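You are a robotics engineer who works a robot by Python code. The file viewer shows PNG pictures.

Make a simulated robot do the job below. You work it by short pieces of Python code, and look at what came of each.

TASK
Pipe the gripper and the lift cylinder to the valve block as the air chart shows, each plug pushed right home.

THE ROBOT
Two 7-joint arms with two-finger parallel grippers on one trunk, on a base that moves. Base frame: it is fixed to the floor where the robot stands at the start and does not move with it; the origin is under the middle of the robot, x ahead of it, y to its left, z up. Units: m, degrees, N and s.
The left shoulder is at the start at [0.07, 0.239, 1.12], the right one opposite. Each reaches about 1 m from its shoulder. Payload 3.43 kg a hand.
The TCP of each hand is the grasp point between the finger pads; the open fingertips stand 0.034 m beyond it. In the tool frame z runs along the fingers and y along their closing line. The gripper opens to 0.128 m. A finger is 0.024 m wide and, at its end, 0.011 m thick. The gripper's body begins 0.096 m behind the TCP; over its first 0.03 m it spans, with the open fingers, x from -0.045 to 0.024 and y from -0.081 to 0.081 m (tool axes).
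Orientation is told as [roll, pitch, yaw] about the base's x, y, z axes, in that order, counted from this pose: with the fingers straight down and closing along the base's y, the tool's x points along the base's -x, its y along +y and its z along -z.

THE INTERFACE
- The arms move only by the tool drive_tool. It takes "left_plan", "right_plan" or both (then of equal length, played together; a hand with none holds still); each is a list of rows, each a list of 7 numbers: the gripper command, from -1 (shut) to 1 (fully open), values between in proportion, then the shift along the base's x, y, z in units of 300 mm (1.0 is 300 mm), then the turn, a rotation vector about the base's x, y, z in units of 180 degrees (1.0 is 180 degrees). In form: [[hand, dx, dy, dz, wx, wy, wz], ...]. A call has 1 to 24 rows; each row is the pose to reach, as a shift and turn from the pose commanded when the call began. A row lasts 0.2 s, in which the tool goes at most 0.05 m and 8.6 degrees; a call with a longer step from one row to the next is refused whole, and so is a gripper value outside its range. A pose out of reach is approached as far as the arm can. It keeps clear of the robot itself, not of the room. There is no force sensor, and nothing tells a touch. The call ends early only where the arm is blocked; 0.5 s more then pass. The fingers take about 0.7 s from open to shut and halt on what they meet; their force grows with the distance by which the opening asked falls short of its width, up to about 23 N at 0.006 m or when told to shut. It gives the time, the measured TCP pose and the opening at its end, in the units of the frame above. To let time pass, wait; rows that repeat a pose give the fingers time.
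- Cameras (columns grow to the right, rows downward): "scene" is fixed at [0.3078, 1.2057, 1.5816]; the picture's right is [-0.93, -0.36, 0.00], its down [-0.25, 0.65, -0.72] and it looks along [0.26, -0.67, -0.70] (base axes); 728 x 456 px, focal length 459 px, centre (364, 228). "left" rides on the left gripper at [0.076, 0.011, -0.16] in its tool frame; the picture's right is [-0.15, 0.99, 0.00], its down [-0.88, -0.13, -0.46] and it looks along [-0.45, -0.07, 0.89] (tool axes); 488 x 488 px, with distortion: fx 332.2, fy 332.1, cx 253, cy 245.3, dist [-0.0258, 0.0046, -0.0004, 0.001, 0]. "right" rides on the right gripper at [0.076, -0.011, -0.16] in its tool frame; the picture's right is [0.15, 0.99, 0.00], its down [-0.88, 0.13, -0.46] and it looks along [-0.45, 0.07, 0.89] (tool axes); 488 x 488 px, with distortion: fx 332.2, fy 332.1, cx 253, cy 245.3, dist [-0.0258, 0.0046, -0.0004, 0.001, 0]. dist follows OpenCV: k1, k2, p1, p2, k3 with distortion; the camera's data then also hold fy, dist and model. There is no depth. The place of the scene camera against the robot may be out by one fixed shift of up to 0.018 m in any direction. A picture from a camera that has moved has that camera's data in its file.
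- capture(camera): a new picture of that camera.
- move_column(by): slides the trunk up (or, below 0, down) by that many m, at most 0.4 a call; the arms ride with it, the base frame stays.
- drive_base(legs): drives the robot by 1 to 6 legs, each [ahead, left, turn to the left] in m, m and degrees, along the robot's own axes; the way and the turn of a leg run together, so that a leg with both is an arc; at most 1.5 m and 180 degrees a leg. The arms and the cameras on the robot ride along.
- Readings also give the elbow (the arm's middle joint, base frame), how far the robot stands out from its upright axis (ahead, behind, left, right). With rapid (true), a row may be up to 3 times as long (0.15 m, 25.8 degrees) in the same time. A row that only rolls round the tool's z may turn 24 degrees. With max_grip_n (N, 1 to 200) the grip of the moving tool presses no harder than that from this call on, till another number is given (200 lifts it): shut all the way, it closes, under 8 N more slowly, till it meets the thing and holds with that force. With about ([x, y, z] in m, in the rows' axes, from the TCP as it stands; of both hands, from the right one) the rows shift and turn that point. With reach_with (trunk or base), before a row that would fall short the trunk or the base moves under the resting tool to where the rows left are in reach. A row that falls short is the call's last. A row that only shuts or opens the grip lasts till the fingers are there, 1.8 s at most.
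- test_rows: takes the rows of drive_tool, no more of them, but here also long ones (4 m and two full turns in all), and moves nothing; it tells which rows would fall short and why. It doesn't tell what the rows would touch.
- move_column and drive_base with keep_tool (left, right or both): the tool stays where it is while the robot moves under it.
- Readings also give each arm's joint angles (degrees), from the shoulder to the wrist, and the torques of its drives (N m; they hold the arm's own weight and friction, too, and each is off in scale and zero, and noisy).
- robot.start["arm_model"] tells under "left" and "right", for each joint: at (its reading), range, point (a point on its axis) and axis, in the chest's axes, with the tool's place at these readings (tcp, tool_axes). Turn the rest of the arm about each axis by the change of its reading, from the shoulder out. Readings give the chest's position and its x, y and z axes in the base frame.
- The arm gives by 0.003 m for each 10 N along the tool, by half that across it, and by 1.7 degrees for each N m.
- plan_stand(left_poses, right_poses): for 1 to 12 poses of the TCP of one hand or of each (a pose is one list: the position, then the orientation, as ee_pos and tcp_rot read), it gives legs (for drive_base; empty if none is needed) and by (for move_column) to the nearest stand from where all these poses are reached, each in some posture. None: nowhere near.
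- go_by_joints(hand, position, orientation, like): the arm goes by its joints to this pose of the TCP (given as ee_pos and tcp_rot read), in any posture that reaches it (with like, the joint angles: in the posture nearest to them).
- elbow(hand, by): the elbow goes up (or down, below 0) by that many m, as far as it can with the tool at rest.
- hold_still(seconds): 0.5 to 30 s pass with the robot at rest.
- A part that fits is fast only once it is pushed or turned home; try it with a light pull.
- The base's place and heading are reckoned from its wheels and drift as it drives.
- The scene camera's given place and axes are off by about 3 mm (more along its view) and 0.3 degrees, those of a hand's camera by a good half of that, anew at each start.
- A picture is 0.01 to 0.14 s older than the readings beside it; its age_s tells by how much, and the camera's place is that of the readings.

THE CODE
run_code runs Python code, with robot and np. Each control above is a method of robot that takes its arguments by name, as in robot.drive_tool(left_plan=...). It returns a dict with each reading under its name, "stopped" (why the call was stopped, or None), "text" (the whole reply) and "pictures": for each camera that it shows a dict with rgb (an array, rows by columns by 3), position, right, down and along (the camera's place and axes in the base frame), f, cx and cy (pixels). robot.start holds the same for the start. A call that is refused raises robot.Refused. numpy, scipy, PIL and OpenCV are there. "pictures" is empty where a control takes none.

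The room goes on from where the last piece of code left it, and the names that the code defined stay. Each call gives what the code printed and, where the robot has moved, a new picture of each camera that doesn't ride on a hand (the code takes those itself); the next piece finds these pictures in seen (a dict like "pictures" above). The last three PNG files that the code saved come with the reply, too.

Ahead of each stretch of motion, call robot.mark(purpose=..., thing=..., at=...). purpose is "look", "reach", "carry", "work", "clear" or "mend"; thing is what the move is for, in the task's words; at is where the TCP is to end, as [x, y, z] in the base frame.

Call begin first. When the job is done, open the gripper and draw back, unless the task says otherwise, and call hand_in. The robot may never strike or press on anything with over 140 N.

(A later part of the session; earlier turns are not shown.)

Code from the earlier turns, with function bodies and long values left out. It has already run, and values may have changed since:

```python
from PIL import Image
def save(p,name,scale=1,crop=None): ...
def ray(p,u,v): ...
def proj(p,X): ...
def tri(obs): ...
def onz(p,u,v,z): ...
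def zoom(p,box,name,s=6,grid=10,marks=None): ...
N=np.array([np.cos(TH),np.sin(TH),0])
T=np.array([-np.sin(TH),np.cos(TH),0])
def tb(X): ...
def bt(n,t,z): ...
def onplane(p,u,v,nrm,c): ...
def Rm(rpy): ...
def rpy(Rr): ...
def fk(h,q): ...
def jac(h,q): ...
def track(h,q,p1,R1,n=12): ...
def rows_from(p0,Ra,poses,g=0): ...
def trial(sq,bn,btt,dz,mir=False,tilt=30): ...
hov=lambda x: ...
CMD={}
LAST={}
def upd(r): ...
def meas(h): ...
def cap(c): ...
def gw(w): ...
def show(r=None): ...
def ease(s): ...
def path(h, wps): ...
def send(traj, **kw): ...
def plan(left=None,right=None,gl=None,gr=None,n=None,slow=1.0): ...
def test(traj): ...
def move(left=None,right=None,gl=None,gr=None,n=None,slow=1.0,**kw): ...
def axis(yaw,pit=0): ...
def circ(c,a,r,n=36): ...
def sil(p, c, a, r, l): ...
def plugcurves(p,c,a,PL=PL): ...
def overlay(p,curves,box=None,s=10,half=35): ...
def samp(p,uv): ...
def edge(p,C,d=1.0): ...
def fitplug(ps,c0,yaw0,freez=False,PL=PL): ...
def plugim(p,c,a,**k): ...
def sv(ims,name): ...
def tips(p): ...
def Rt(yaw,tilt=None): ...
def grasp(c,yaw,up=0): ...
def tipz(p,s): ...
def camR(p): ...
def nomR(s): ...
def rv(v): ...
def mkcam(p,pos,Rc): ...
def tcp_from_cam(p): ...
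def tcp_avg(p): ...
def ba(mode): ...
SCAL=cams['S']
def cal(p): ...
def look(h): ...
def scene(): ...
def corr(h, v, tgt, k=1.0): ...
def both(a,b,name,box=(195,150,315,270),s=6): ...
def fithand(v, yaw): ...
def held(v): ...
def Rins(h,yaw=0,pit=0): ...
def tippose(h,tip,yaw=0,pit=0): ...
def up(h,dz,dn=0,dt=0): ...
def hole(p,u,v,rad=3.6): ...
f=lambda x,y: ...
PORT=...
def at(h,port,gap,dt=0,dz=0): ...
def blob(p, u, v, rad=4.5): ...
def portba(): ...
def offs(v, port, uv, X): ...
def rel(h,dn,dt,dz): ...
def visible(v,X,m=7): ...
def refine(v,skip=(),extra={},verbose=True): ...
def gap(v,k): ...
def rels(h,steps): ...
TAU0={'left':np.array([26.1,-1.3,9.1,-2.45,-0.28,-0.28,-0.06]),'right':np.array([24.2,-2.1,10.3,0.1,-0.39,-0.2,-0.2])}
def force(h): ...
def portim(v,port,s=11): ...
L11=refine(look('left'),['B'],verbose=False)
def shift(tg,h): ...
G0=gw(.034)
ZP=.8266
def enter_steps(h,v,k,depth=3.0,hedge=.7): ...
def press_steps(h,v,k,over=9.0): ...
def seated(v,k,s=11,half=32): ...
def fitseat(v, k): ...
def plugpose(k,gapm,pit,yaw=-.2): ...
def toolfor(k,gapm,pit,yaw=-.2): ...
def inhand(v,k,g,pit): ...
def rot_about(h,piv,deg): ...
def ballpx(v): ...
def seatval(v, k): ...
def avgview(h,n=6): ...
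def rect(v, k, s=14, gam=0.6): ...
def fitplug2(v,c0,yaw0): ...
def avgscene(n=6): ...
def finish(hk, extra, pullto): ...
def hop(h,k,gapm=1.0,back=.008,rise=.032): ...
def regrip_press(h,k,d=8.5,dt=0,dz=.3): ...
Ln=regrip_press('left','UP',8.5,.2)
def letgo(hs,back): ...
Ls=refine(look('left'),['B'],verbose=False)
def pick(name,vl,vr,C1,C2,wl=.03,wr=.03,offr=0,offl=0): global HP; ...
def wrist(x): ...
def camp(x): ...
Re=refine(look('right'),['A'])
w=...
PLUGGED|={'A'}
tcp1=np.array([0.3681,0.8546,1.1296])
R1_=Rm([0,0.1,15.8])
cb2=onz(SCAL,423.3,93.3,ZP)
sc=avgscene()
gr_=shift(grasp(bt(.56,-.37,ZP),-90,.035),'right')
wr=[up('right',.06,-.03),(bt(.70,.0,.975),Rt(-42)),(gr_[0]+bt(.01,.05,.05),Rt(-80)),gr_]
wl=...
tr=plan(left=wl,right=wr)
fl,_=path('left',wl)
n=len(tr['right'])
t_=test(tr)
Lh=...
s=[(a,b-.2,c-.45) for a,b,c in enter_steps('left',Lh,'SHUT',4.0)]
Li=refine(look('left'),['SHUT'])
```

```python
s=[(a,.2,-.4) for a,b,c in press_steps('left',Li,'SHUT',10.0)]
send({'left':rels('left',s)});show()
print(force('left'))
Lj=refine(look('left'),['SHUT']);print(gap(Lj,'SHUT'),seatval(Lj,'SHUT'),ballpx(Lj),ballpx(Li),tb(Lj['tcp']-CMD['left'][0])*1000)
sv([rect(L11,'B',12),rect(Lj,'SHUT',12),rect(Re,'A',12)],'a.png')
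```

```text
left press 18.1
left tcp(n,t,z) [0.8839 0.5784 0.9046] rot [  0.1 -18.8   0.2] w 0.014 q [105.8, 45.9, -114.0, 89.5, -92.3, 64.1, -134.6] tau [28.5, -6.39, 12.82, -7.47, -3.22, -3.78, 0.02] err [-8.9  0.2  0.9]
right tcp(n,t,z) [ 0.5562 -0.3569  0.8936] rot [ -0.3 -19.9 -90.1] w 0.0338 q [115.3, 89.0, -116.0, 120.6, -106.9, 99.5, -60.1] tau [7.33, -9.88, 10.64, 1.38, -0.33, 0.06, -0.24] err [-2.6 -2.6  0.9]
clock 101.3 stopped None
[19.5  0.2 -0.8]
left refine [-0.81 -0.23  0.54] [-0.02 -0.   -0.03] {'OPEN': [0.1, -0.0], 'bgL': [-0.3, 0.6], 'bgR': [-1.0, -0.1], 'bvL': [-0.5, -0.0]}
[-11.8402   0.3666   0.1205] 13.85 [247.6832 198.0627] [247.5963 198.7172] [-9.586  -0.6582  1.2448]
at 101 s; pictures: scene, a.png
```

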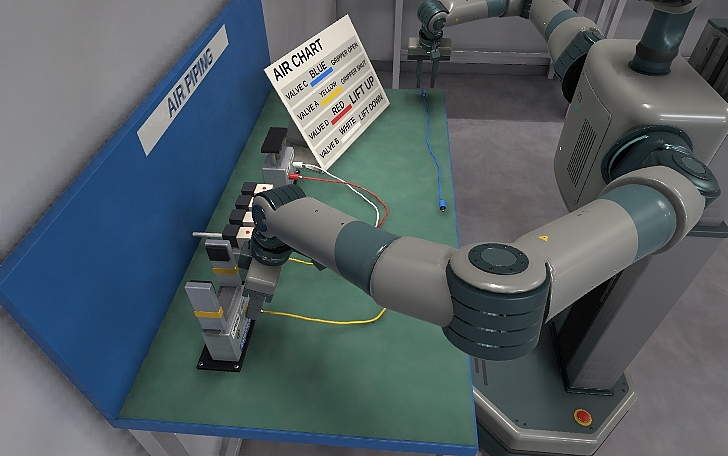

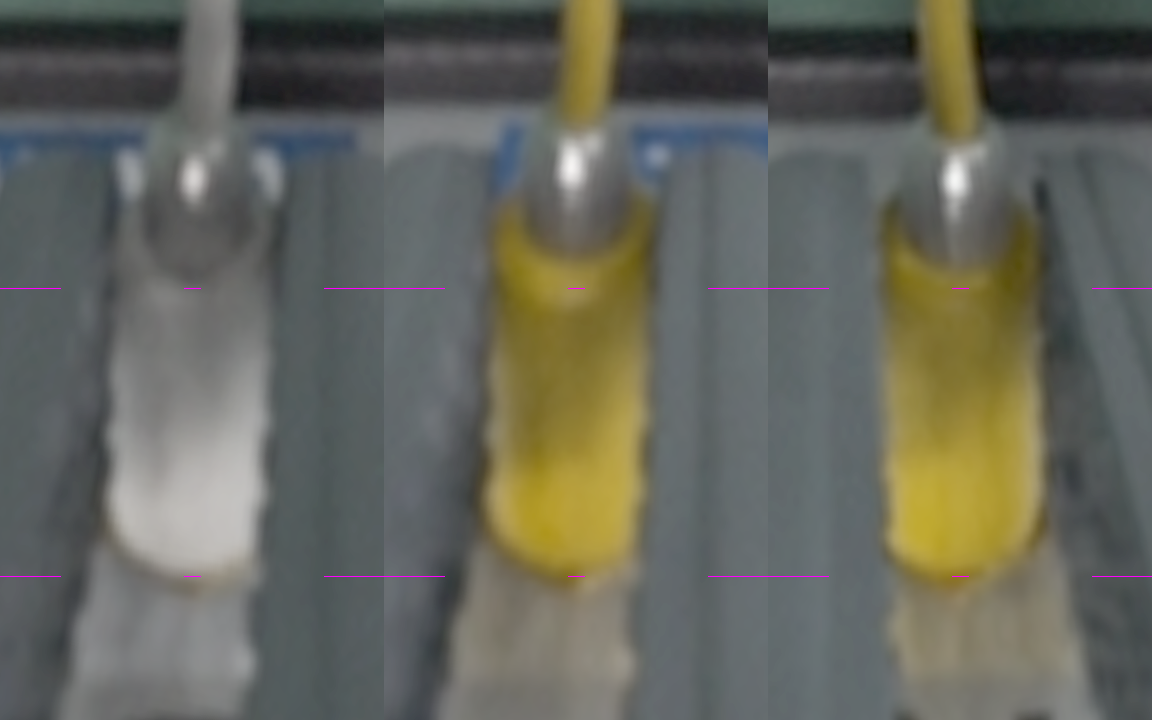

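```python
robot.mark(purpose='work',thing='light pull on the yellow plug in gripper SHUT',at=list(meas('left')[0]))
d=-9.3-3.2
send({'left':rels('left',[(d*.4,0,0),(d*.8,0,0),(d,0,0)])})
v=refine(look('left'),['SHUT'],verbose=False);print(force('left'),gap(v,'SHUT'),seatval(v,'SHUT'),tb(v['tcp']-CMD['left'][0])*1000)
sv([rect(Lj,'SHUT',12),rect(v,'SHUT',12)],'a.png')
```

```text
[-4.7 -1.1  2.4] [-11.9681   0.3259   0.157 ] 15.1 [ 2.2475 -0.5817  0.2105]
at 102 s; pictures: scene, a.png
```

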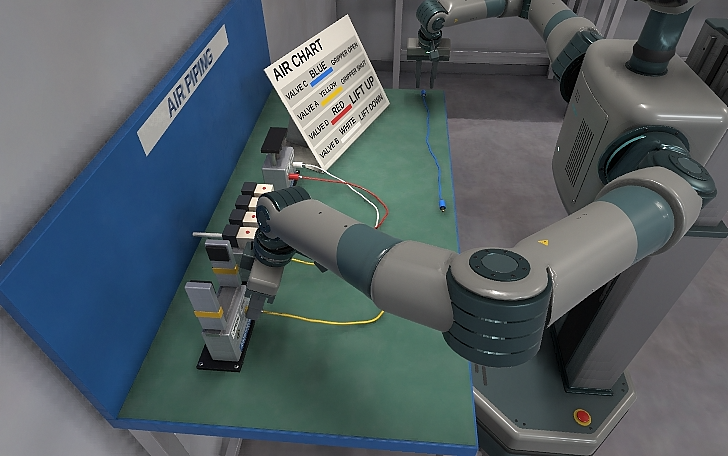

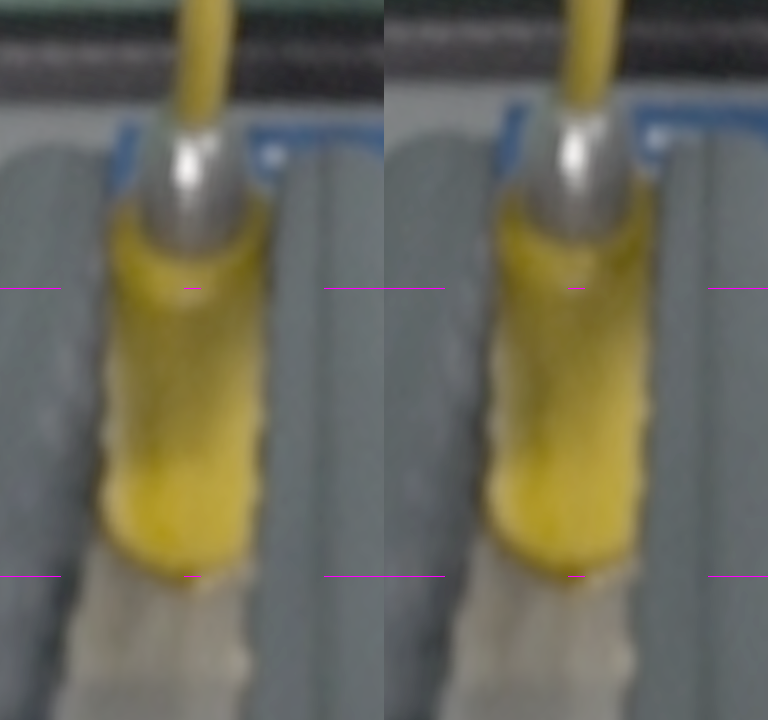

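```python
robot.mark(purpose='clear',thing='yellow plug in gripper SHUT',at=list(up('left',.06,-.025)[0]))
send({'left':[(G0,*rel('left',1.5,0,0))]})
Lt=refine(avgview('left'),['SHUT']);print(seatval(Lt,'SHUT'))
sv([rect(Lt,'SHUT',12),rect(w,'A',12),rect(Lt,'A',12),rect(Ls,'B',12)],'a.png')
sc=avgscene();overlay(sc,plugcurves(sc,PORT['SHUT']-N*.012,N)[0],(230,290,280,330),14)
Image.fromarray(overlay(sc,plugcurves(sc,PORT['SHUT']-N*.012,N)[0],(230,290,280,330),14)).save('b.png')
```

```text
left refine [-0.83  0.06  0.31] [-0.02  0.   -0.02] {'OPEN': [0.1, -0.0], 'bgL': [-0.1, 0.2], 'bvL': [-1.0, -0.1]}
14.76
at 103 s; pictures: scene, a.png, b.png
```

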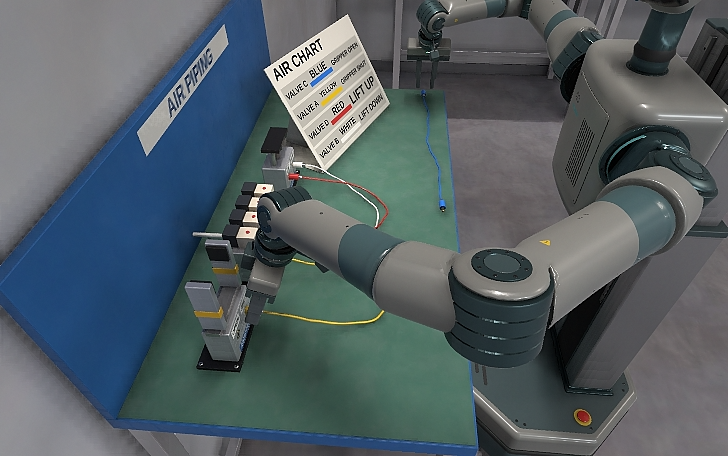

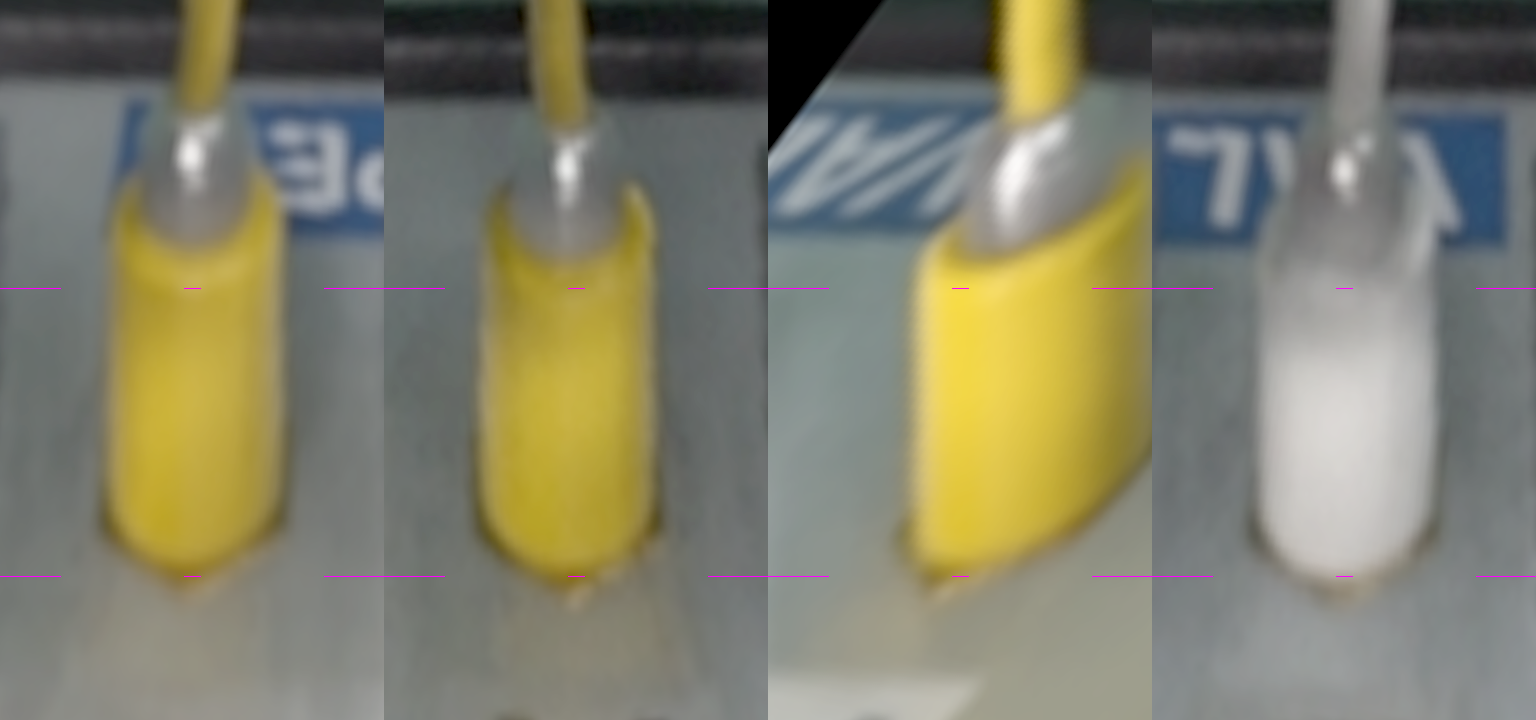

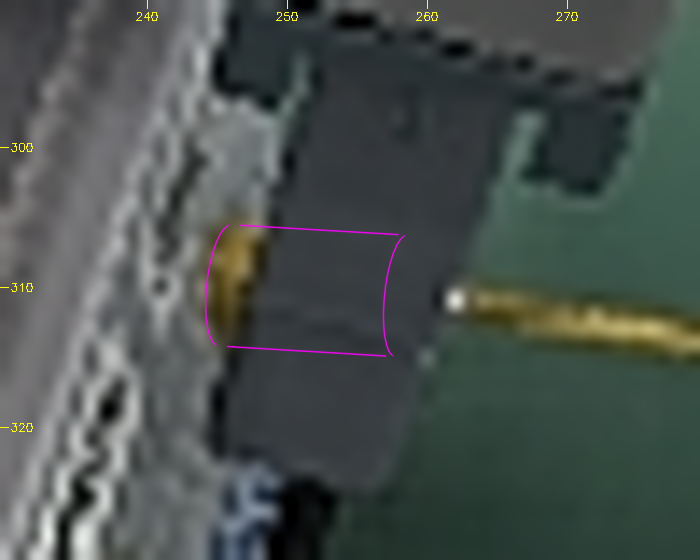

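```python
PLUGGED|={'SHUT'}
gl_=shift(grasp(bt(.5228,.1975,ZP),90,.03),'left')
wl=[up('left',.055,-.025),(gl_[0]+bt(.04,.04,.055),Rt(78)),gl_]
tr=plan(left=wl);t_=test(tr);print(t_,len(tr['left']))
if 'every row' in t_:
    robot.mark(purpose='reach',thing='blue tube, both plugs',at=list(gl_[0]))
    send(tr);show()
    La=look('left');Ra=look('right')
    c1,y1,e=fitplug2(La,bt(.5228,.1975,ZP),90);print(tb(c1),y1,e)
    c2,y2,e=fitplug2(Ra,onz(Ra,256.5,194.5,ZP),-90);print(tb(c2),y2,e)
    sv([plugim(La,c1,axis(y1)),plugim(Ra,c2,axis(y2))],'a.png')
    Image.fromarray(np.hstack([La['rgb'],Ra['rgb']])).resize((1464,732),Image.LANCZOS).save('c.png')
```

```text
every row is in reach 17
left tcp(n,t,z) [0.5225 0.1822 0.8872] rot [ -0.2 -20.1  90. ] w 0.0337 q [109.8, -7.8, -108.2, 112.8, -70.4, 82.2, 22.9] tau [20.74, 4.04, 8.06, -1.8, 0.26, 0.15, -0.04] err [-0.3 -1.2  0.6]
right tcp(n,t,z) [ 0.559  -0.3571  0.8918] rot [ -0.4 -19.7 -90.1] w 0.0338 q [115.2, 89.0, -116.1, 121.0, -107.0, 99.5, -59.7] tau [8.14, -9.03, 10.93, 2.2, -0.38, 0.12, -0.33] err [ 0.2 -2.8 -0.9]
clock 107.1 stopped None
[0.5218 0.1971 0.8266] 99.20458288512063 211.17589501566684
[ 0.5611 -0.3771  0.8266] -86.05135861458193 171.18337430582952
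at 107 s; pictures: scene, a.png, c.png
```

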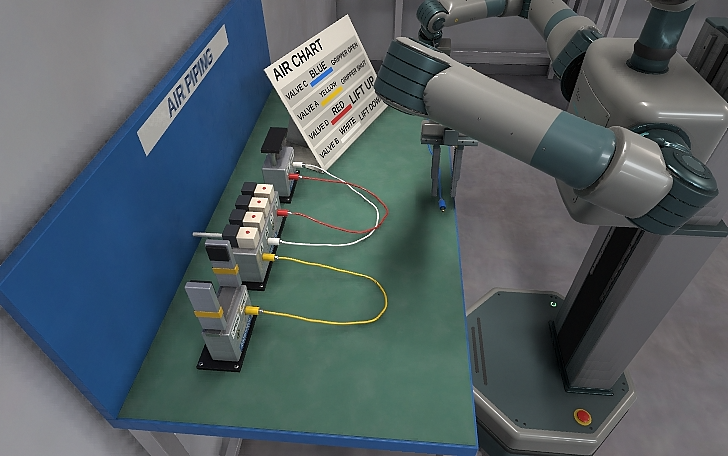

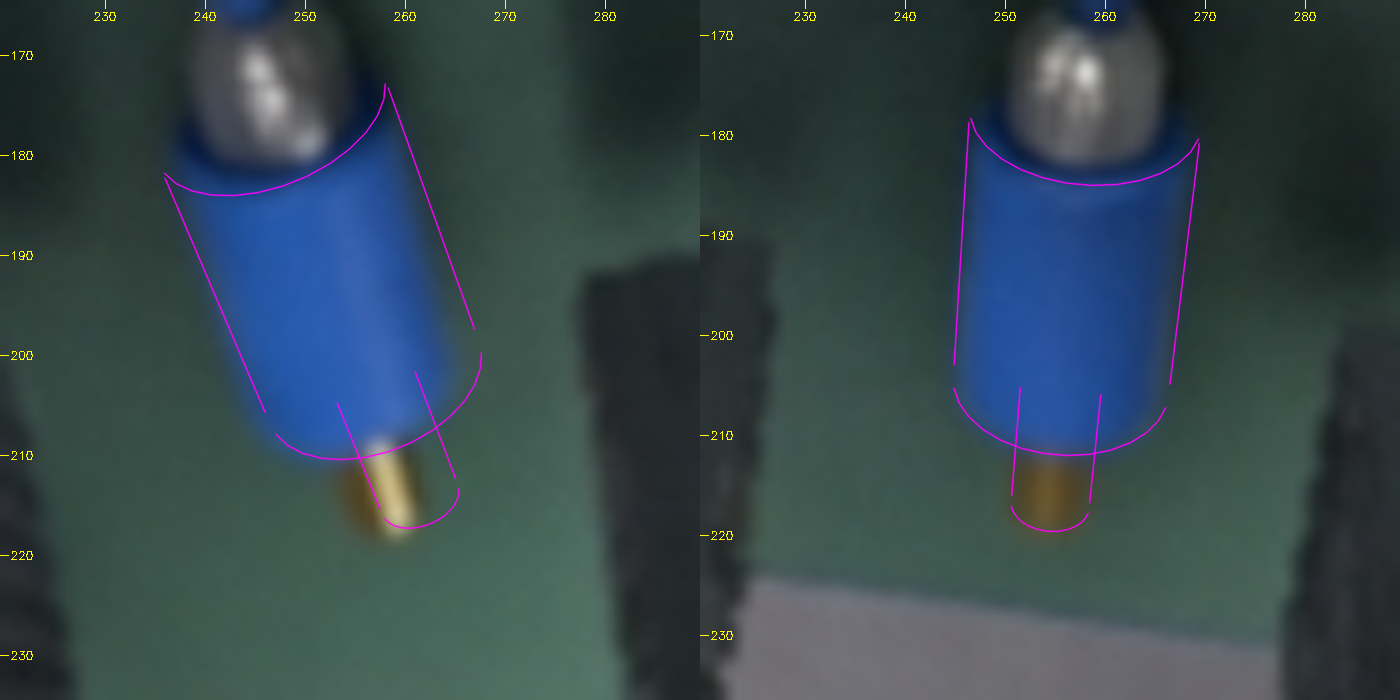

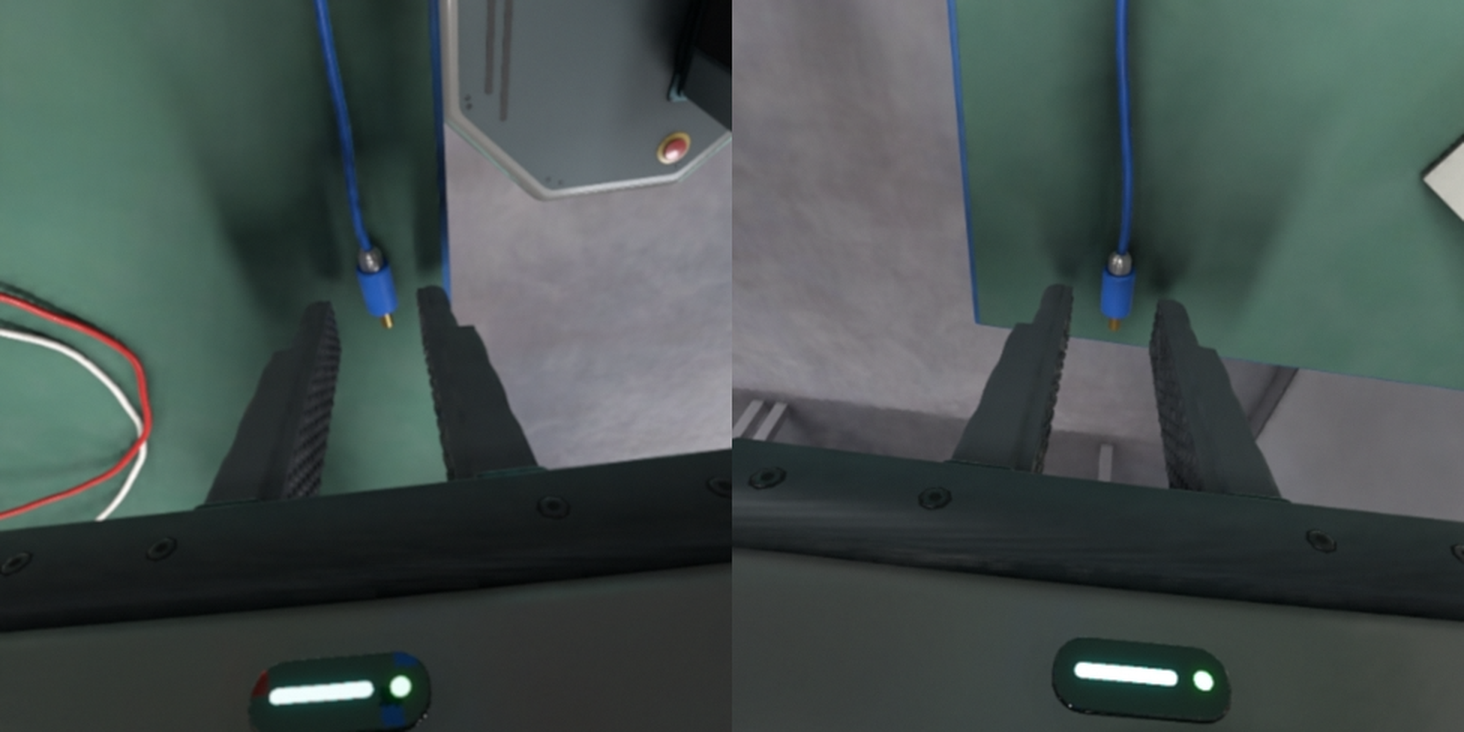

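```python
c1=bt(.5227,.1973,ZP);sv([plugim(La,c1,axis(94))],'b.png')
BIAS={'left':bt(0,-.0003,.0003),'right':bt(.0008,-.0015,-.0003)}
Lb,Rb=pick('blue',La,Ra,(c1,94),(c2,-86.3))
```

```text
left err [-0.0649 -1.8614  0.2102]
right err [ 0.5276 -2.4686 -0.9223]
left tcp(n,t,z) [0.5242 0.1827 0.8553] rot [  0.  -20.2  93.7] w 0.0138 q [107.3, -8.5, -111.6, 111.8, -71.8, 79.6, 25.9] tau [20.64, 3.36, 6.94, -1.61, 0.07, 0.03, 0.08] err [ 0.5 -1.8  0.3]
right tcp(n,t,z) [ 0.5605 -0.3618  0.8544] rot [ -0.1 -19.9 -86.4] w 0.0136 q [111.2, 89.7, -118.1, 120.7, -111.5, 93.1, -62.6] tau [5.37, -7.72, 8.53, 1.67, 0.2, 0.18, -0.35] err [ 1.  -0.5 -1.5]
clock 108.8 stopped None
{'left': {'c': array([-0.0025, -0.0008,  0.0326]), 'a': array([-0.938 ,  0.    ,  0.3466]), 'fw': np.float64(0.013700097028230449)}, 'right': {'c': array([-0.0038,  0.0002,  0.032 ]), 'a': array([-0.9395,  0.    ,  0.3426]), 'fw': np.float64(0.014499893290463414)}}
[0.523  0.1969 0.8266] [ 0.5612 -0.3761  0.8266]
at 109 s; pictures: scene, b.png, a.png, c.png
```

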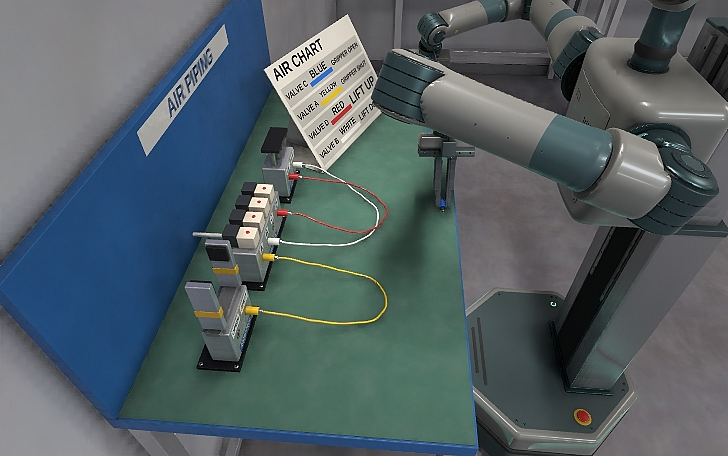

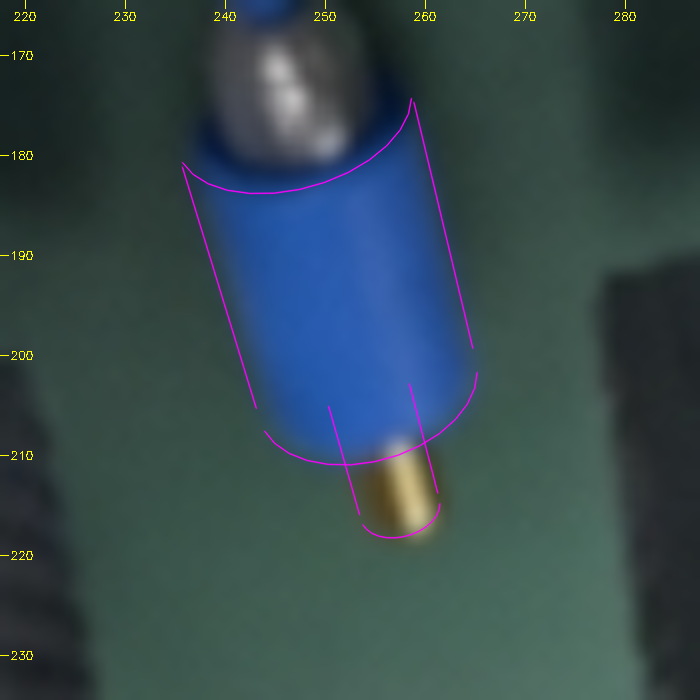

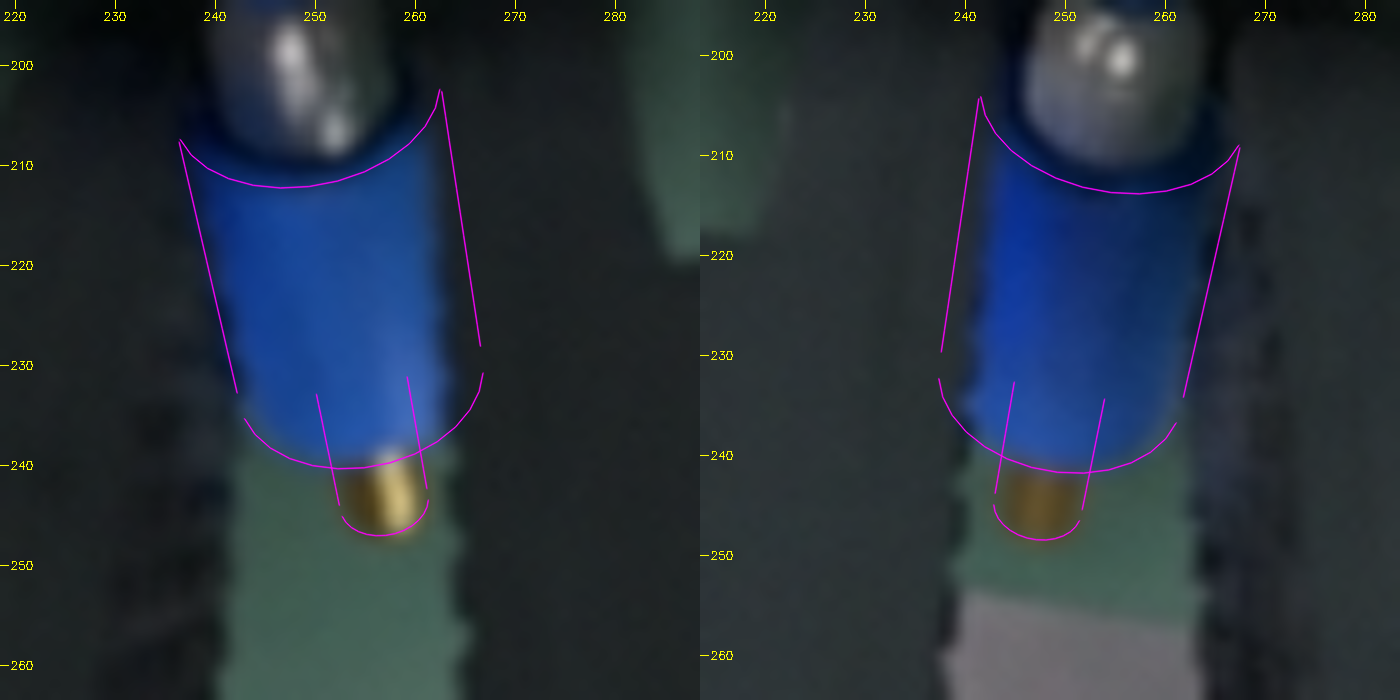

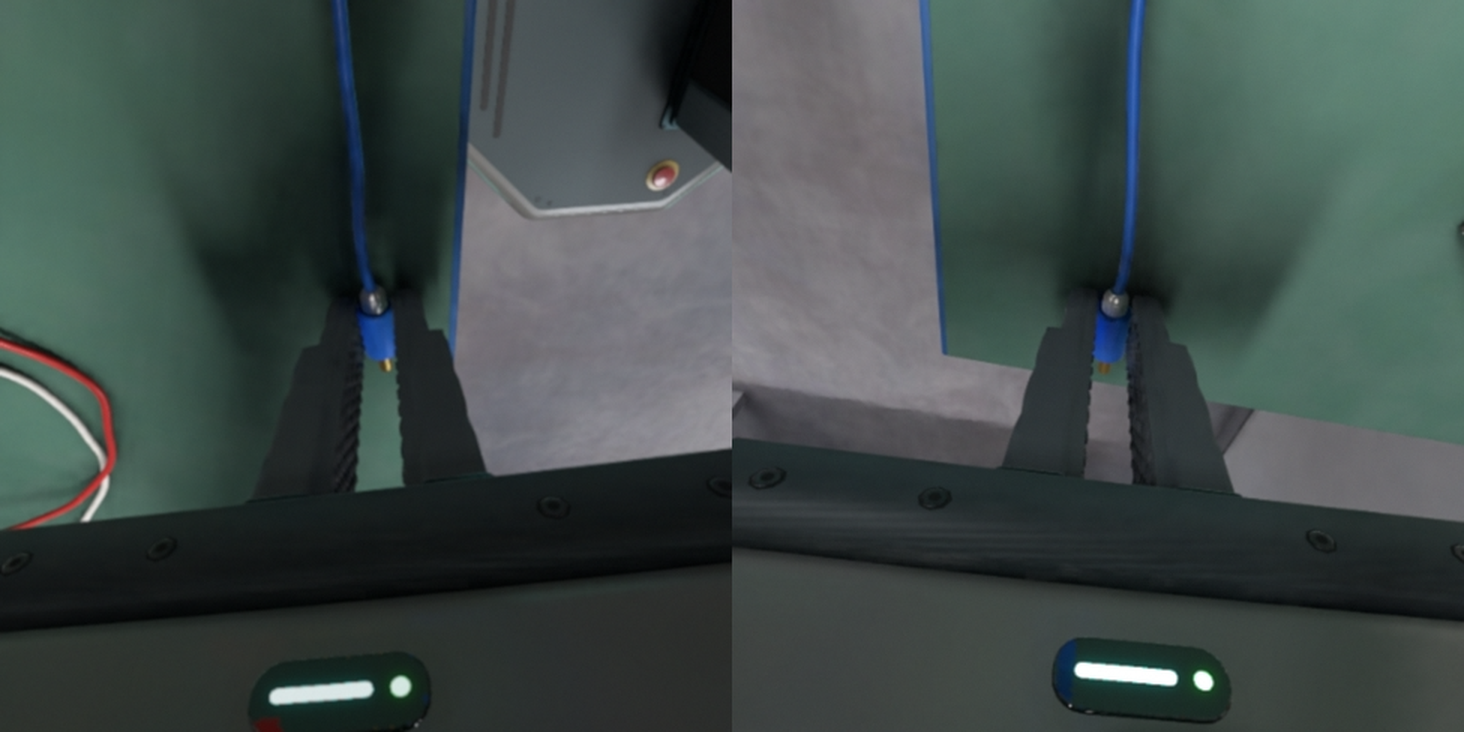

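```python
BIAS={'left':bt(-.0002,-.0005,.0002),'right':bt(.0012,-.0019,-.0014)}
wl=[up('left',.07,.005,.01),tippose('left',bt(.65,.49,.97),52),at('left','OPEN',.075,-.012,.05),at('left','OPEN',.02,0,.006),at('left','OPEN',.0045)]
wr=[up('right',.07,.005,.025),tippose('right',bt(.65,.06,.97),-45),at('right','C',.075,-.018,.05),at('right','C',.02,0,.006),at('right','C',.0045)]
tr=plan(left=wl,right=wr,n=24);t_=test(tr);print(t_,len(tr['left']))
print([round(float(np.linalg.norm(a[1]-b[1])),2) for a,b in zip(tr['left'],tr['right'])])
print([round(float(np.linalg.norm(camp(a)-camp(b))),2) for a,b in zip(tr['left'],tr['right'])])
print(max(np.linalg.norm(a[1]-b[1]) for h in tr for a,b in zip(tr[h][1:],tr[h][:-1])))
```

```text
every row is in reach 24
[0.54, 0.54, 0.53, 0.52, 0.51, 0.5, 0.49, 0.48, 0.47, 0.46, 0.45, 0.44, 0.41, 0.39, 0.37, 0.36, 0.34, 0.32, 0.31, 0.29, 0.28, 0.28, 0.28, 0.28]
[0.26, 0.25, 0.25, 0.23, 0.23, 0.22, 0.22, 0.21, 0.21, 0.21, 0.22, 0.22, 0.21, 0.22, 0.23, 0.24, 0.25, 0.27, 0.28, 0.29, 0.28, 0.28, 0.28, 0.28]
0.04877915961131917
at 109 s; pictures: scene
```

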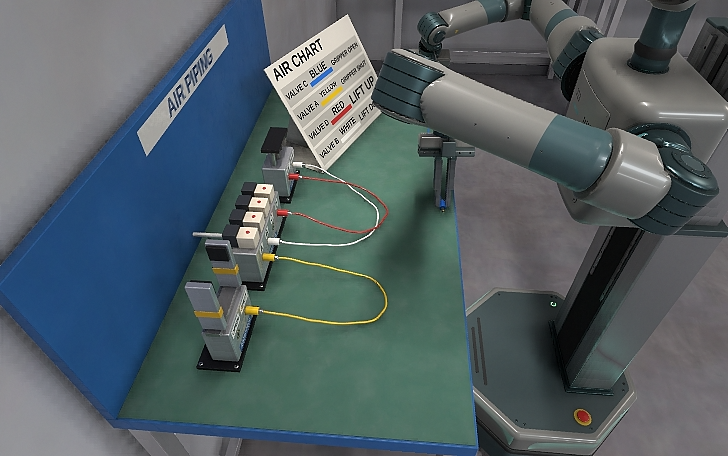

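```python
wl[-1]=at('left','OPEN',.0052);wr[-1]=at('right','C',.0052)
tr=plan(left=wl,right=wr,n=24)
robot.mark(purpose='carry',thing='blue tube, plugs to gripper OPEN and valve C',at=list(wl[-1][0]))
send(tr);show()
Lh=refine(look('left'),['OPEN']);Rc=refine(look('right'),['C']);print(gap(Lh,'OPEN'),gap(Rc,'C'))
sv([portim(Lh,'OPEN'),portim(Rc,'C')],'a.png')
Image.fromarray(np.hstack([Lh['rgb'],Rc['rgb']])).resize((1464,732),Image.LANCZOS).save('c.png')
```

```text
left tcp(n,t,z) [0.865  0.6306 0.9034] rot [ -0.2 -20.2   0. ] w 0.0138 q [105.8, 53.4, -112.4, 93.6, -94.9, 64.4, -137.5] tau [23.31, -4.54, 8.96, -1.94, -0.07, -0.38, -0.04] err [-1.6  0.  -0.3]
right tcp(n,t,z) [0.8638 0.3531 0.9025] rot [ -0.4 -19.7  -0.3] w 0.0136 q [99.0, -1.8, -103.1, 72.0, -96.9, 74.8, -104.1] tau [25.3, 0.46, 10.75, 0.34, -0.35, -0.01, -0.37] err [ 0.6 -0.4 -1.8]
clock 115.0 stopped None
left refine [-0.7  -0.84  0.54] [-0.01  0.   -0.04] {'bgL': [0.6, 0.3], 'bgR': [-0.9, -0.1], 'bvL': [-0.3, -0.2]}
right refine [ 0.05 -0.74  0.11] [-0.02 -0.01 -0.01] {'bgR': [-0.4, -0.0], 'blL': [0.1, 0.2], 'bvL': [0.4, 0.0], 'bvR': [-0.5, -0.1]}
[6.8163 0.9304 0.0359] [ 6.0848 -0.2233  0.7481]
at 115 s; pictures: scene, a.png, c.png
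```

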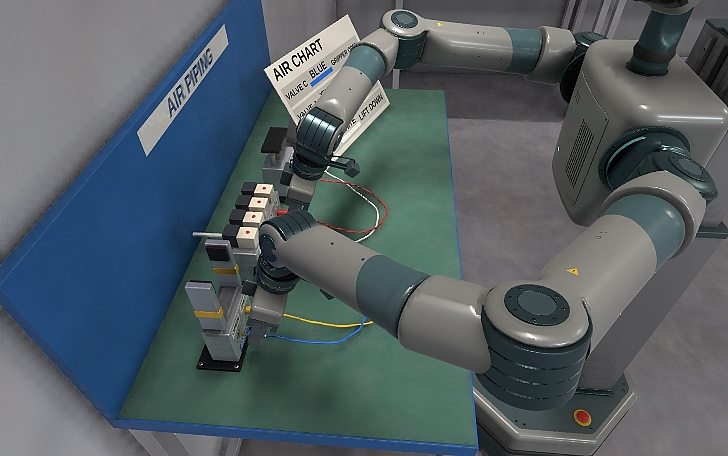

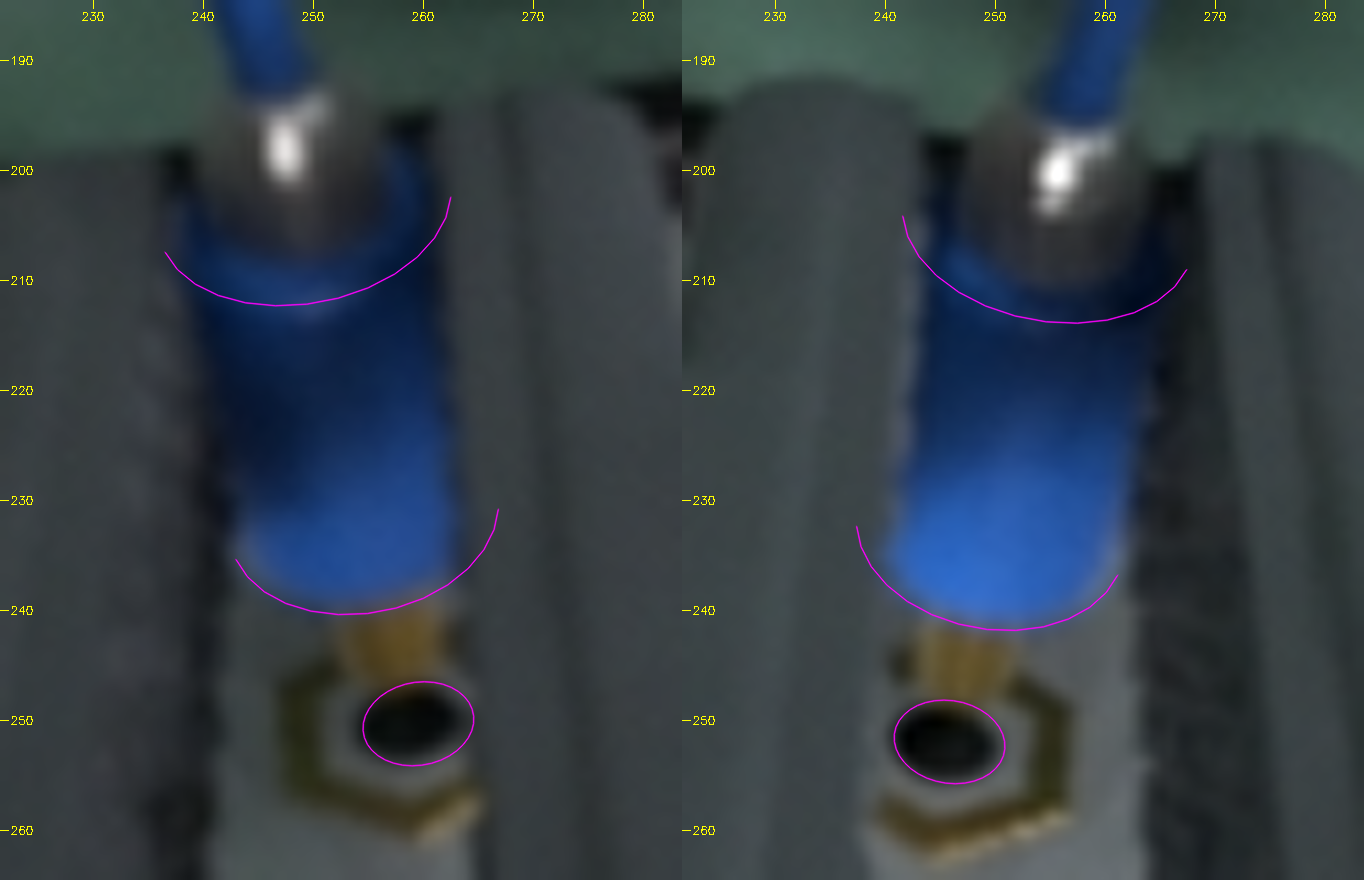

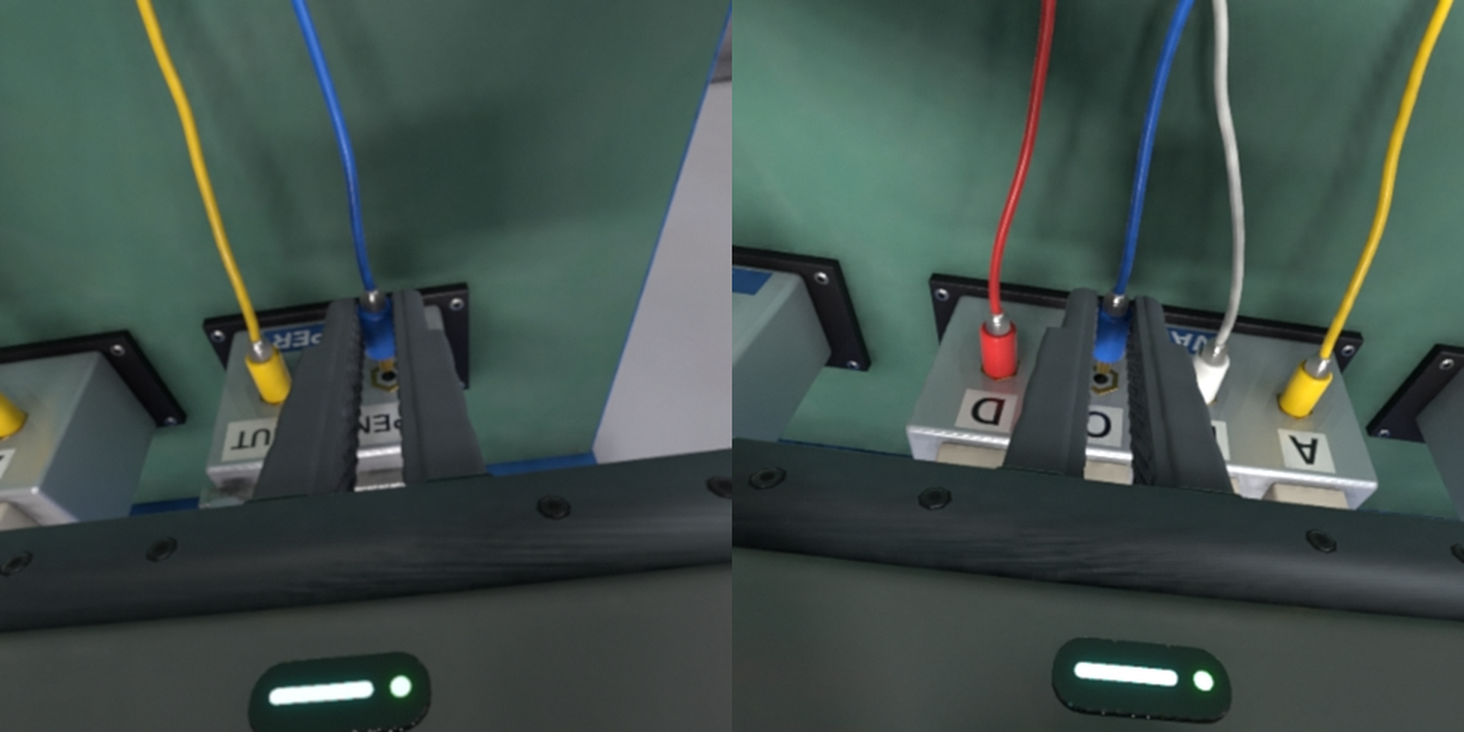

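```python
STAT={'left':np.array([-1,-.6,.3]),'right':np.array([1,-1.7,-1.5])}
for h in('left','right'): TAU0[h]=np.array(LAST[h+'_joint torques'])
robot.mark(purpose='work',thing='blue tube plugs into gripper OPEN and valve C',at=list(rel('left',19,0,0)[0]))
sl_=[(a,b-.35,c-.3) for a,b,c in enter_steps('left',Lh,'OPEN',4.0)];sr_=[(a,b-.25,c-.5) for a,b,c in enter_steps('right',Rc,'C',4.0)]
send({'left':rels('left',sl_),'right':rels('right',sr_)});show()
print(force('left'),force('right'))
Li=refine(look('left'),['OPEN']);Rd=refine(look('right'),['C']);print(gap(Li,'OPEN'),gap(Rd,'C'))
sv([portim(Li,'OPEN'),portim(Rd,'C')],'a.png')
```

```text
left gap [6.82 0.93 0.04] err [-1.77 -1.34  0.22] cmd [10.28  0.41 -0.02]
right gap [ 6.08 -0.22  0.75] err [ 0.44 -1.18 -1.98] cmd [9.7  0.14 0.41]
left tcp(n,t,z) [0.8742 0.6308 0.9046] rot [ -0.1 -19.9   0. ] w 0.0138 q [105.2, 52.1, -112.0, 90.9, -93.8, 64.4, -139.3] tau [23.52, -5.09, 9.95, -3.39, -0.89, -0.97, 0.02] err [-2.8  0.2  1.2]
right tcp(n,t,z) [0.8718 0.3522 0.9048] rot [ -0.4 -19.7  -0.3] w 0.0136 q [98.7, -2.3, -103.0, 69.7, -96.6, 74.7, -106.0] tau [24.45, 0.23, 9.46, -0.37, -0.87, -0.35, -0.33] err [-1.2 -1.2  0.6]
clock 116.4 stopped None
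[ 4.4  0.9 -0.4] [ 3.5  0.8 -3. ]
left refine [-0.34 -0.54  0.74] [-0.   -0.   -0.04] {'bgL': [0.6, 0.5], 'bgR': [-0.8, -0.4], 'bvL': [-0.2, 0.0]}
right refine [-0.28 -0.97  0.38] [-0.01 -0.   -0.01] {'blL': [0.1, 0.0], 'bvL': [0.1, 0.1], 'bvR': [-0.7, -0.1]}
[-2.4746  0.8134 -0.6624] [-1.4495  0.3611 -0.8666]
at 116 s; pictures: scene, a.png
```

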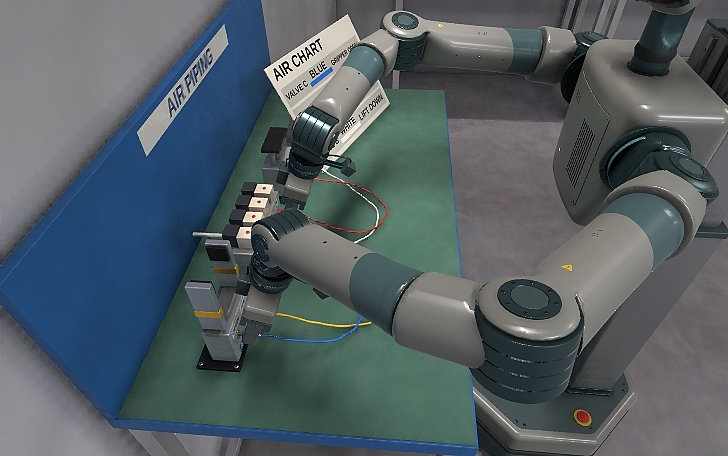

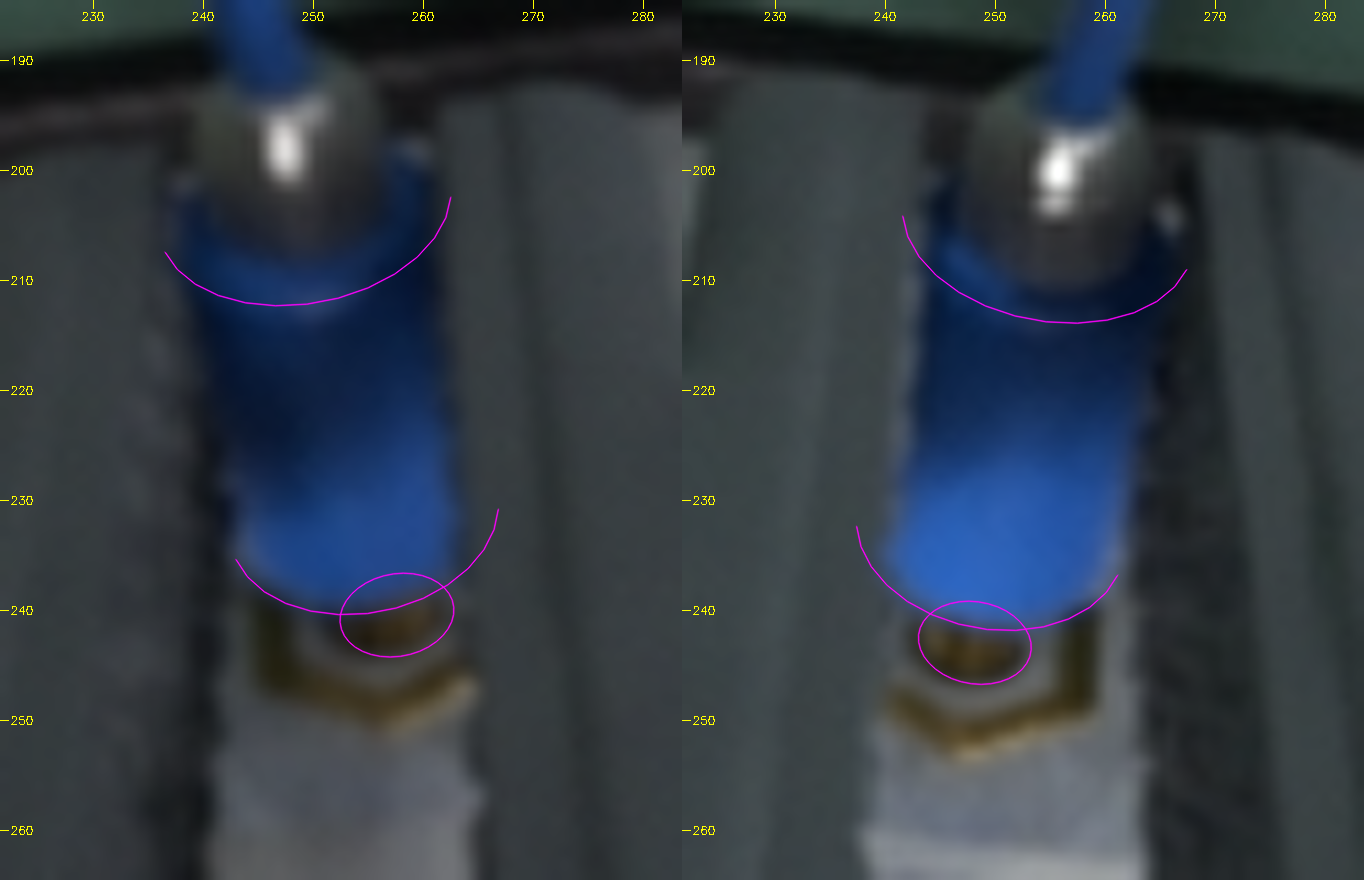

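```python
sl_=[(a,.1,.2) for a,b,c in press_steps('left',Li,'OPEN',9.5)];sr_=[(a,0,.7) for a,b,c in press_steps('right',Rd,'C',10.0)]
send({'left':rels('left',sl_),'right':rels('right',sr_)});show()
print(force('left'),force('right'))
Lj=refine(look('left'),['OPEN']);Re=refine(look('right'),['C'])
for v,v0,k,h in((Lj,Li,'OPEN','left'),(Re,Rd,'C','right')): print(gap(v,k),seatval(v,k),ballpx(v),ballpx(v0),tb(v['tcp']-CMD[h][0])*1000)
sv([rect(Lj,'OPEN',12),rect(Re,'C',12),rect(Ln,'UP',12)],'a.png')
```

```text
left press 16.9
right press 18.3
left tcp(n,t,z) [0.8843 0.6309 0.904 ] rot [ -0.1 -19.2   0. ] w 0.0138 q [104.2, 50.3, -111.5, 87.1, -92.2, 64.7, -141.6] tau [27.1, -6.29, 12.16, -6.26, -2.92, -3.63, 0.0] err [-9.6  0.1  0.4]
right tcp(n,t,z) [0.8805 0.3527 0.9033] rot [ -0.6 -18.6  -0.2] w 0.0136 q [97.8, -3.7, -102.6, 64.3, -95.0, 75.2, -110.5] tau [29.77, 3.06, 9.52, -3.9, -4.28, -2.24, -0.3] err [-10.8  -0.6  -1.6]
clock 117.7 stopped None
[17.9  1.6 -0.6] [17.5  3.  -0.7]
left refine [-0.69 -1.04  0.93] [-0.02  0.   -0.04] {'bgL': [0.7, 0.3], 'bgR': [-0.8, -0.2], 'bvL': [-0.4, -0.0]}
right refine [-0.12 -1.06  0.85] [-0.03 -0.01  0.01] {'blL': [-0.0, 0.2], 'bvL': [0.2, -0.0], 'bvR': [-0.8, -0.0]}
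[-11.5693   0.8332  -0.188 ] 13.76 [247.6016 197.5455] [247.5245 197.7786] [-10.0905  -1.3708   1.1874]
[-11.1092   0.1754  -0.7162] 13.16 [255.9177 199.6358] [256.0216 199.8079] [-9.8473 -1.3531 -0.4056]
at 118 s; pictures: scene, a.png
```

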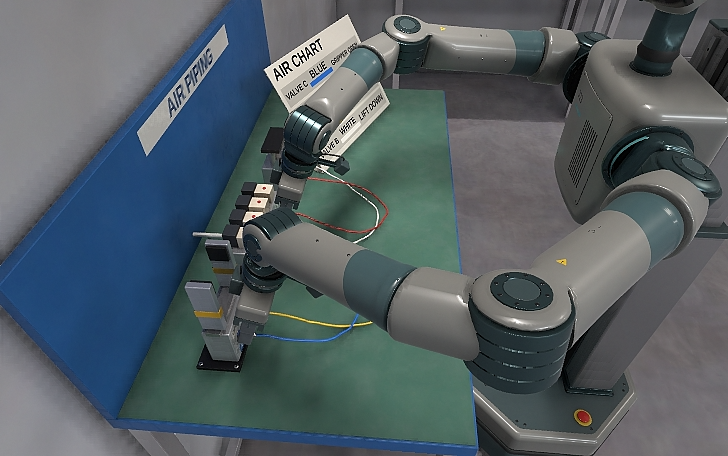

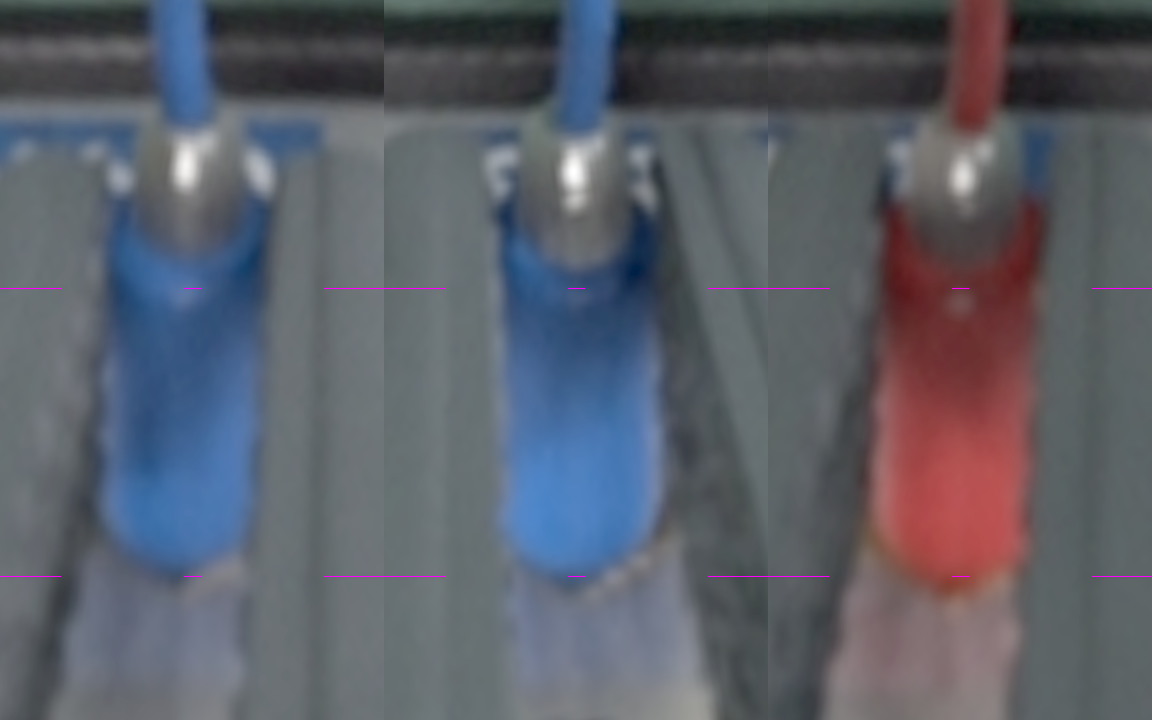

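```python
robot.mark(purpose='work',thing='light pull on the blue tube plugs',at=list(meas('left')[0]))
send({h:rels(h,[(d*.4,0,0),(d*.8,0,0),(d,0,0)]) for h,d in(('left',-13.0),('right',-14.0))})
Lu=refine(look('left'),['OPEN'],verbose=False);Ru=refine(look('right'),['C'],verbose=False)
for v,k,h in((Lu,'OPEN','left'),(Ru,'C','right')): print(force(h),gap(v,k),seatval(v,k),tb(v['tcp']-CMD[h][0])*1000)
sv([rect(Lj,'OPEN',12),rect(Lu,'OPEN',12),rect(Re,'C',12),rect(Ru,'C',12)],'a.png')
```

```text
[-3.8  1.   0.3] [-11.219    0.6331  -0.6301] 14.98 [ 1.8857 -1.1053  0.7873]
[-1.6 -1.7 -2.7] [-11.0502   0.36    -0.8267] 14.21 [ 3.4221 -1.9305 -1.1652]
at 119 s; pictures: scene, a.png
```

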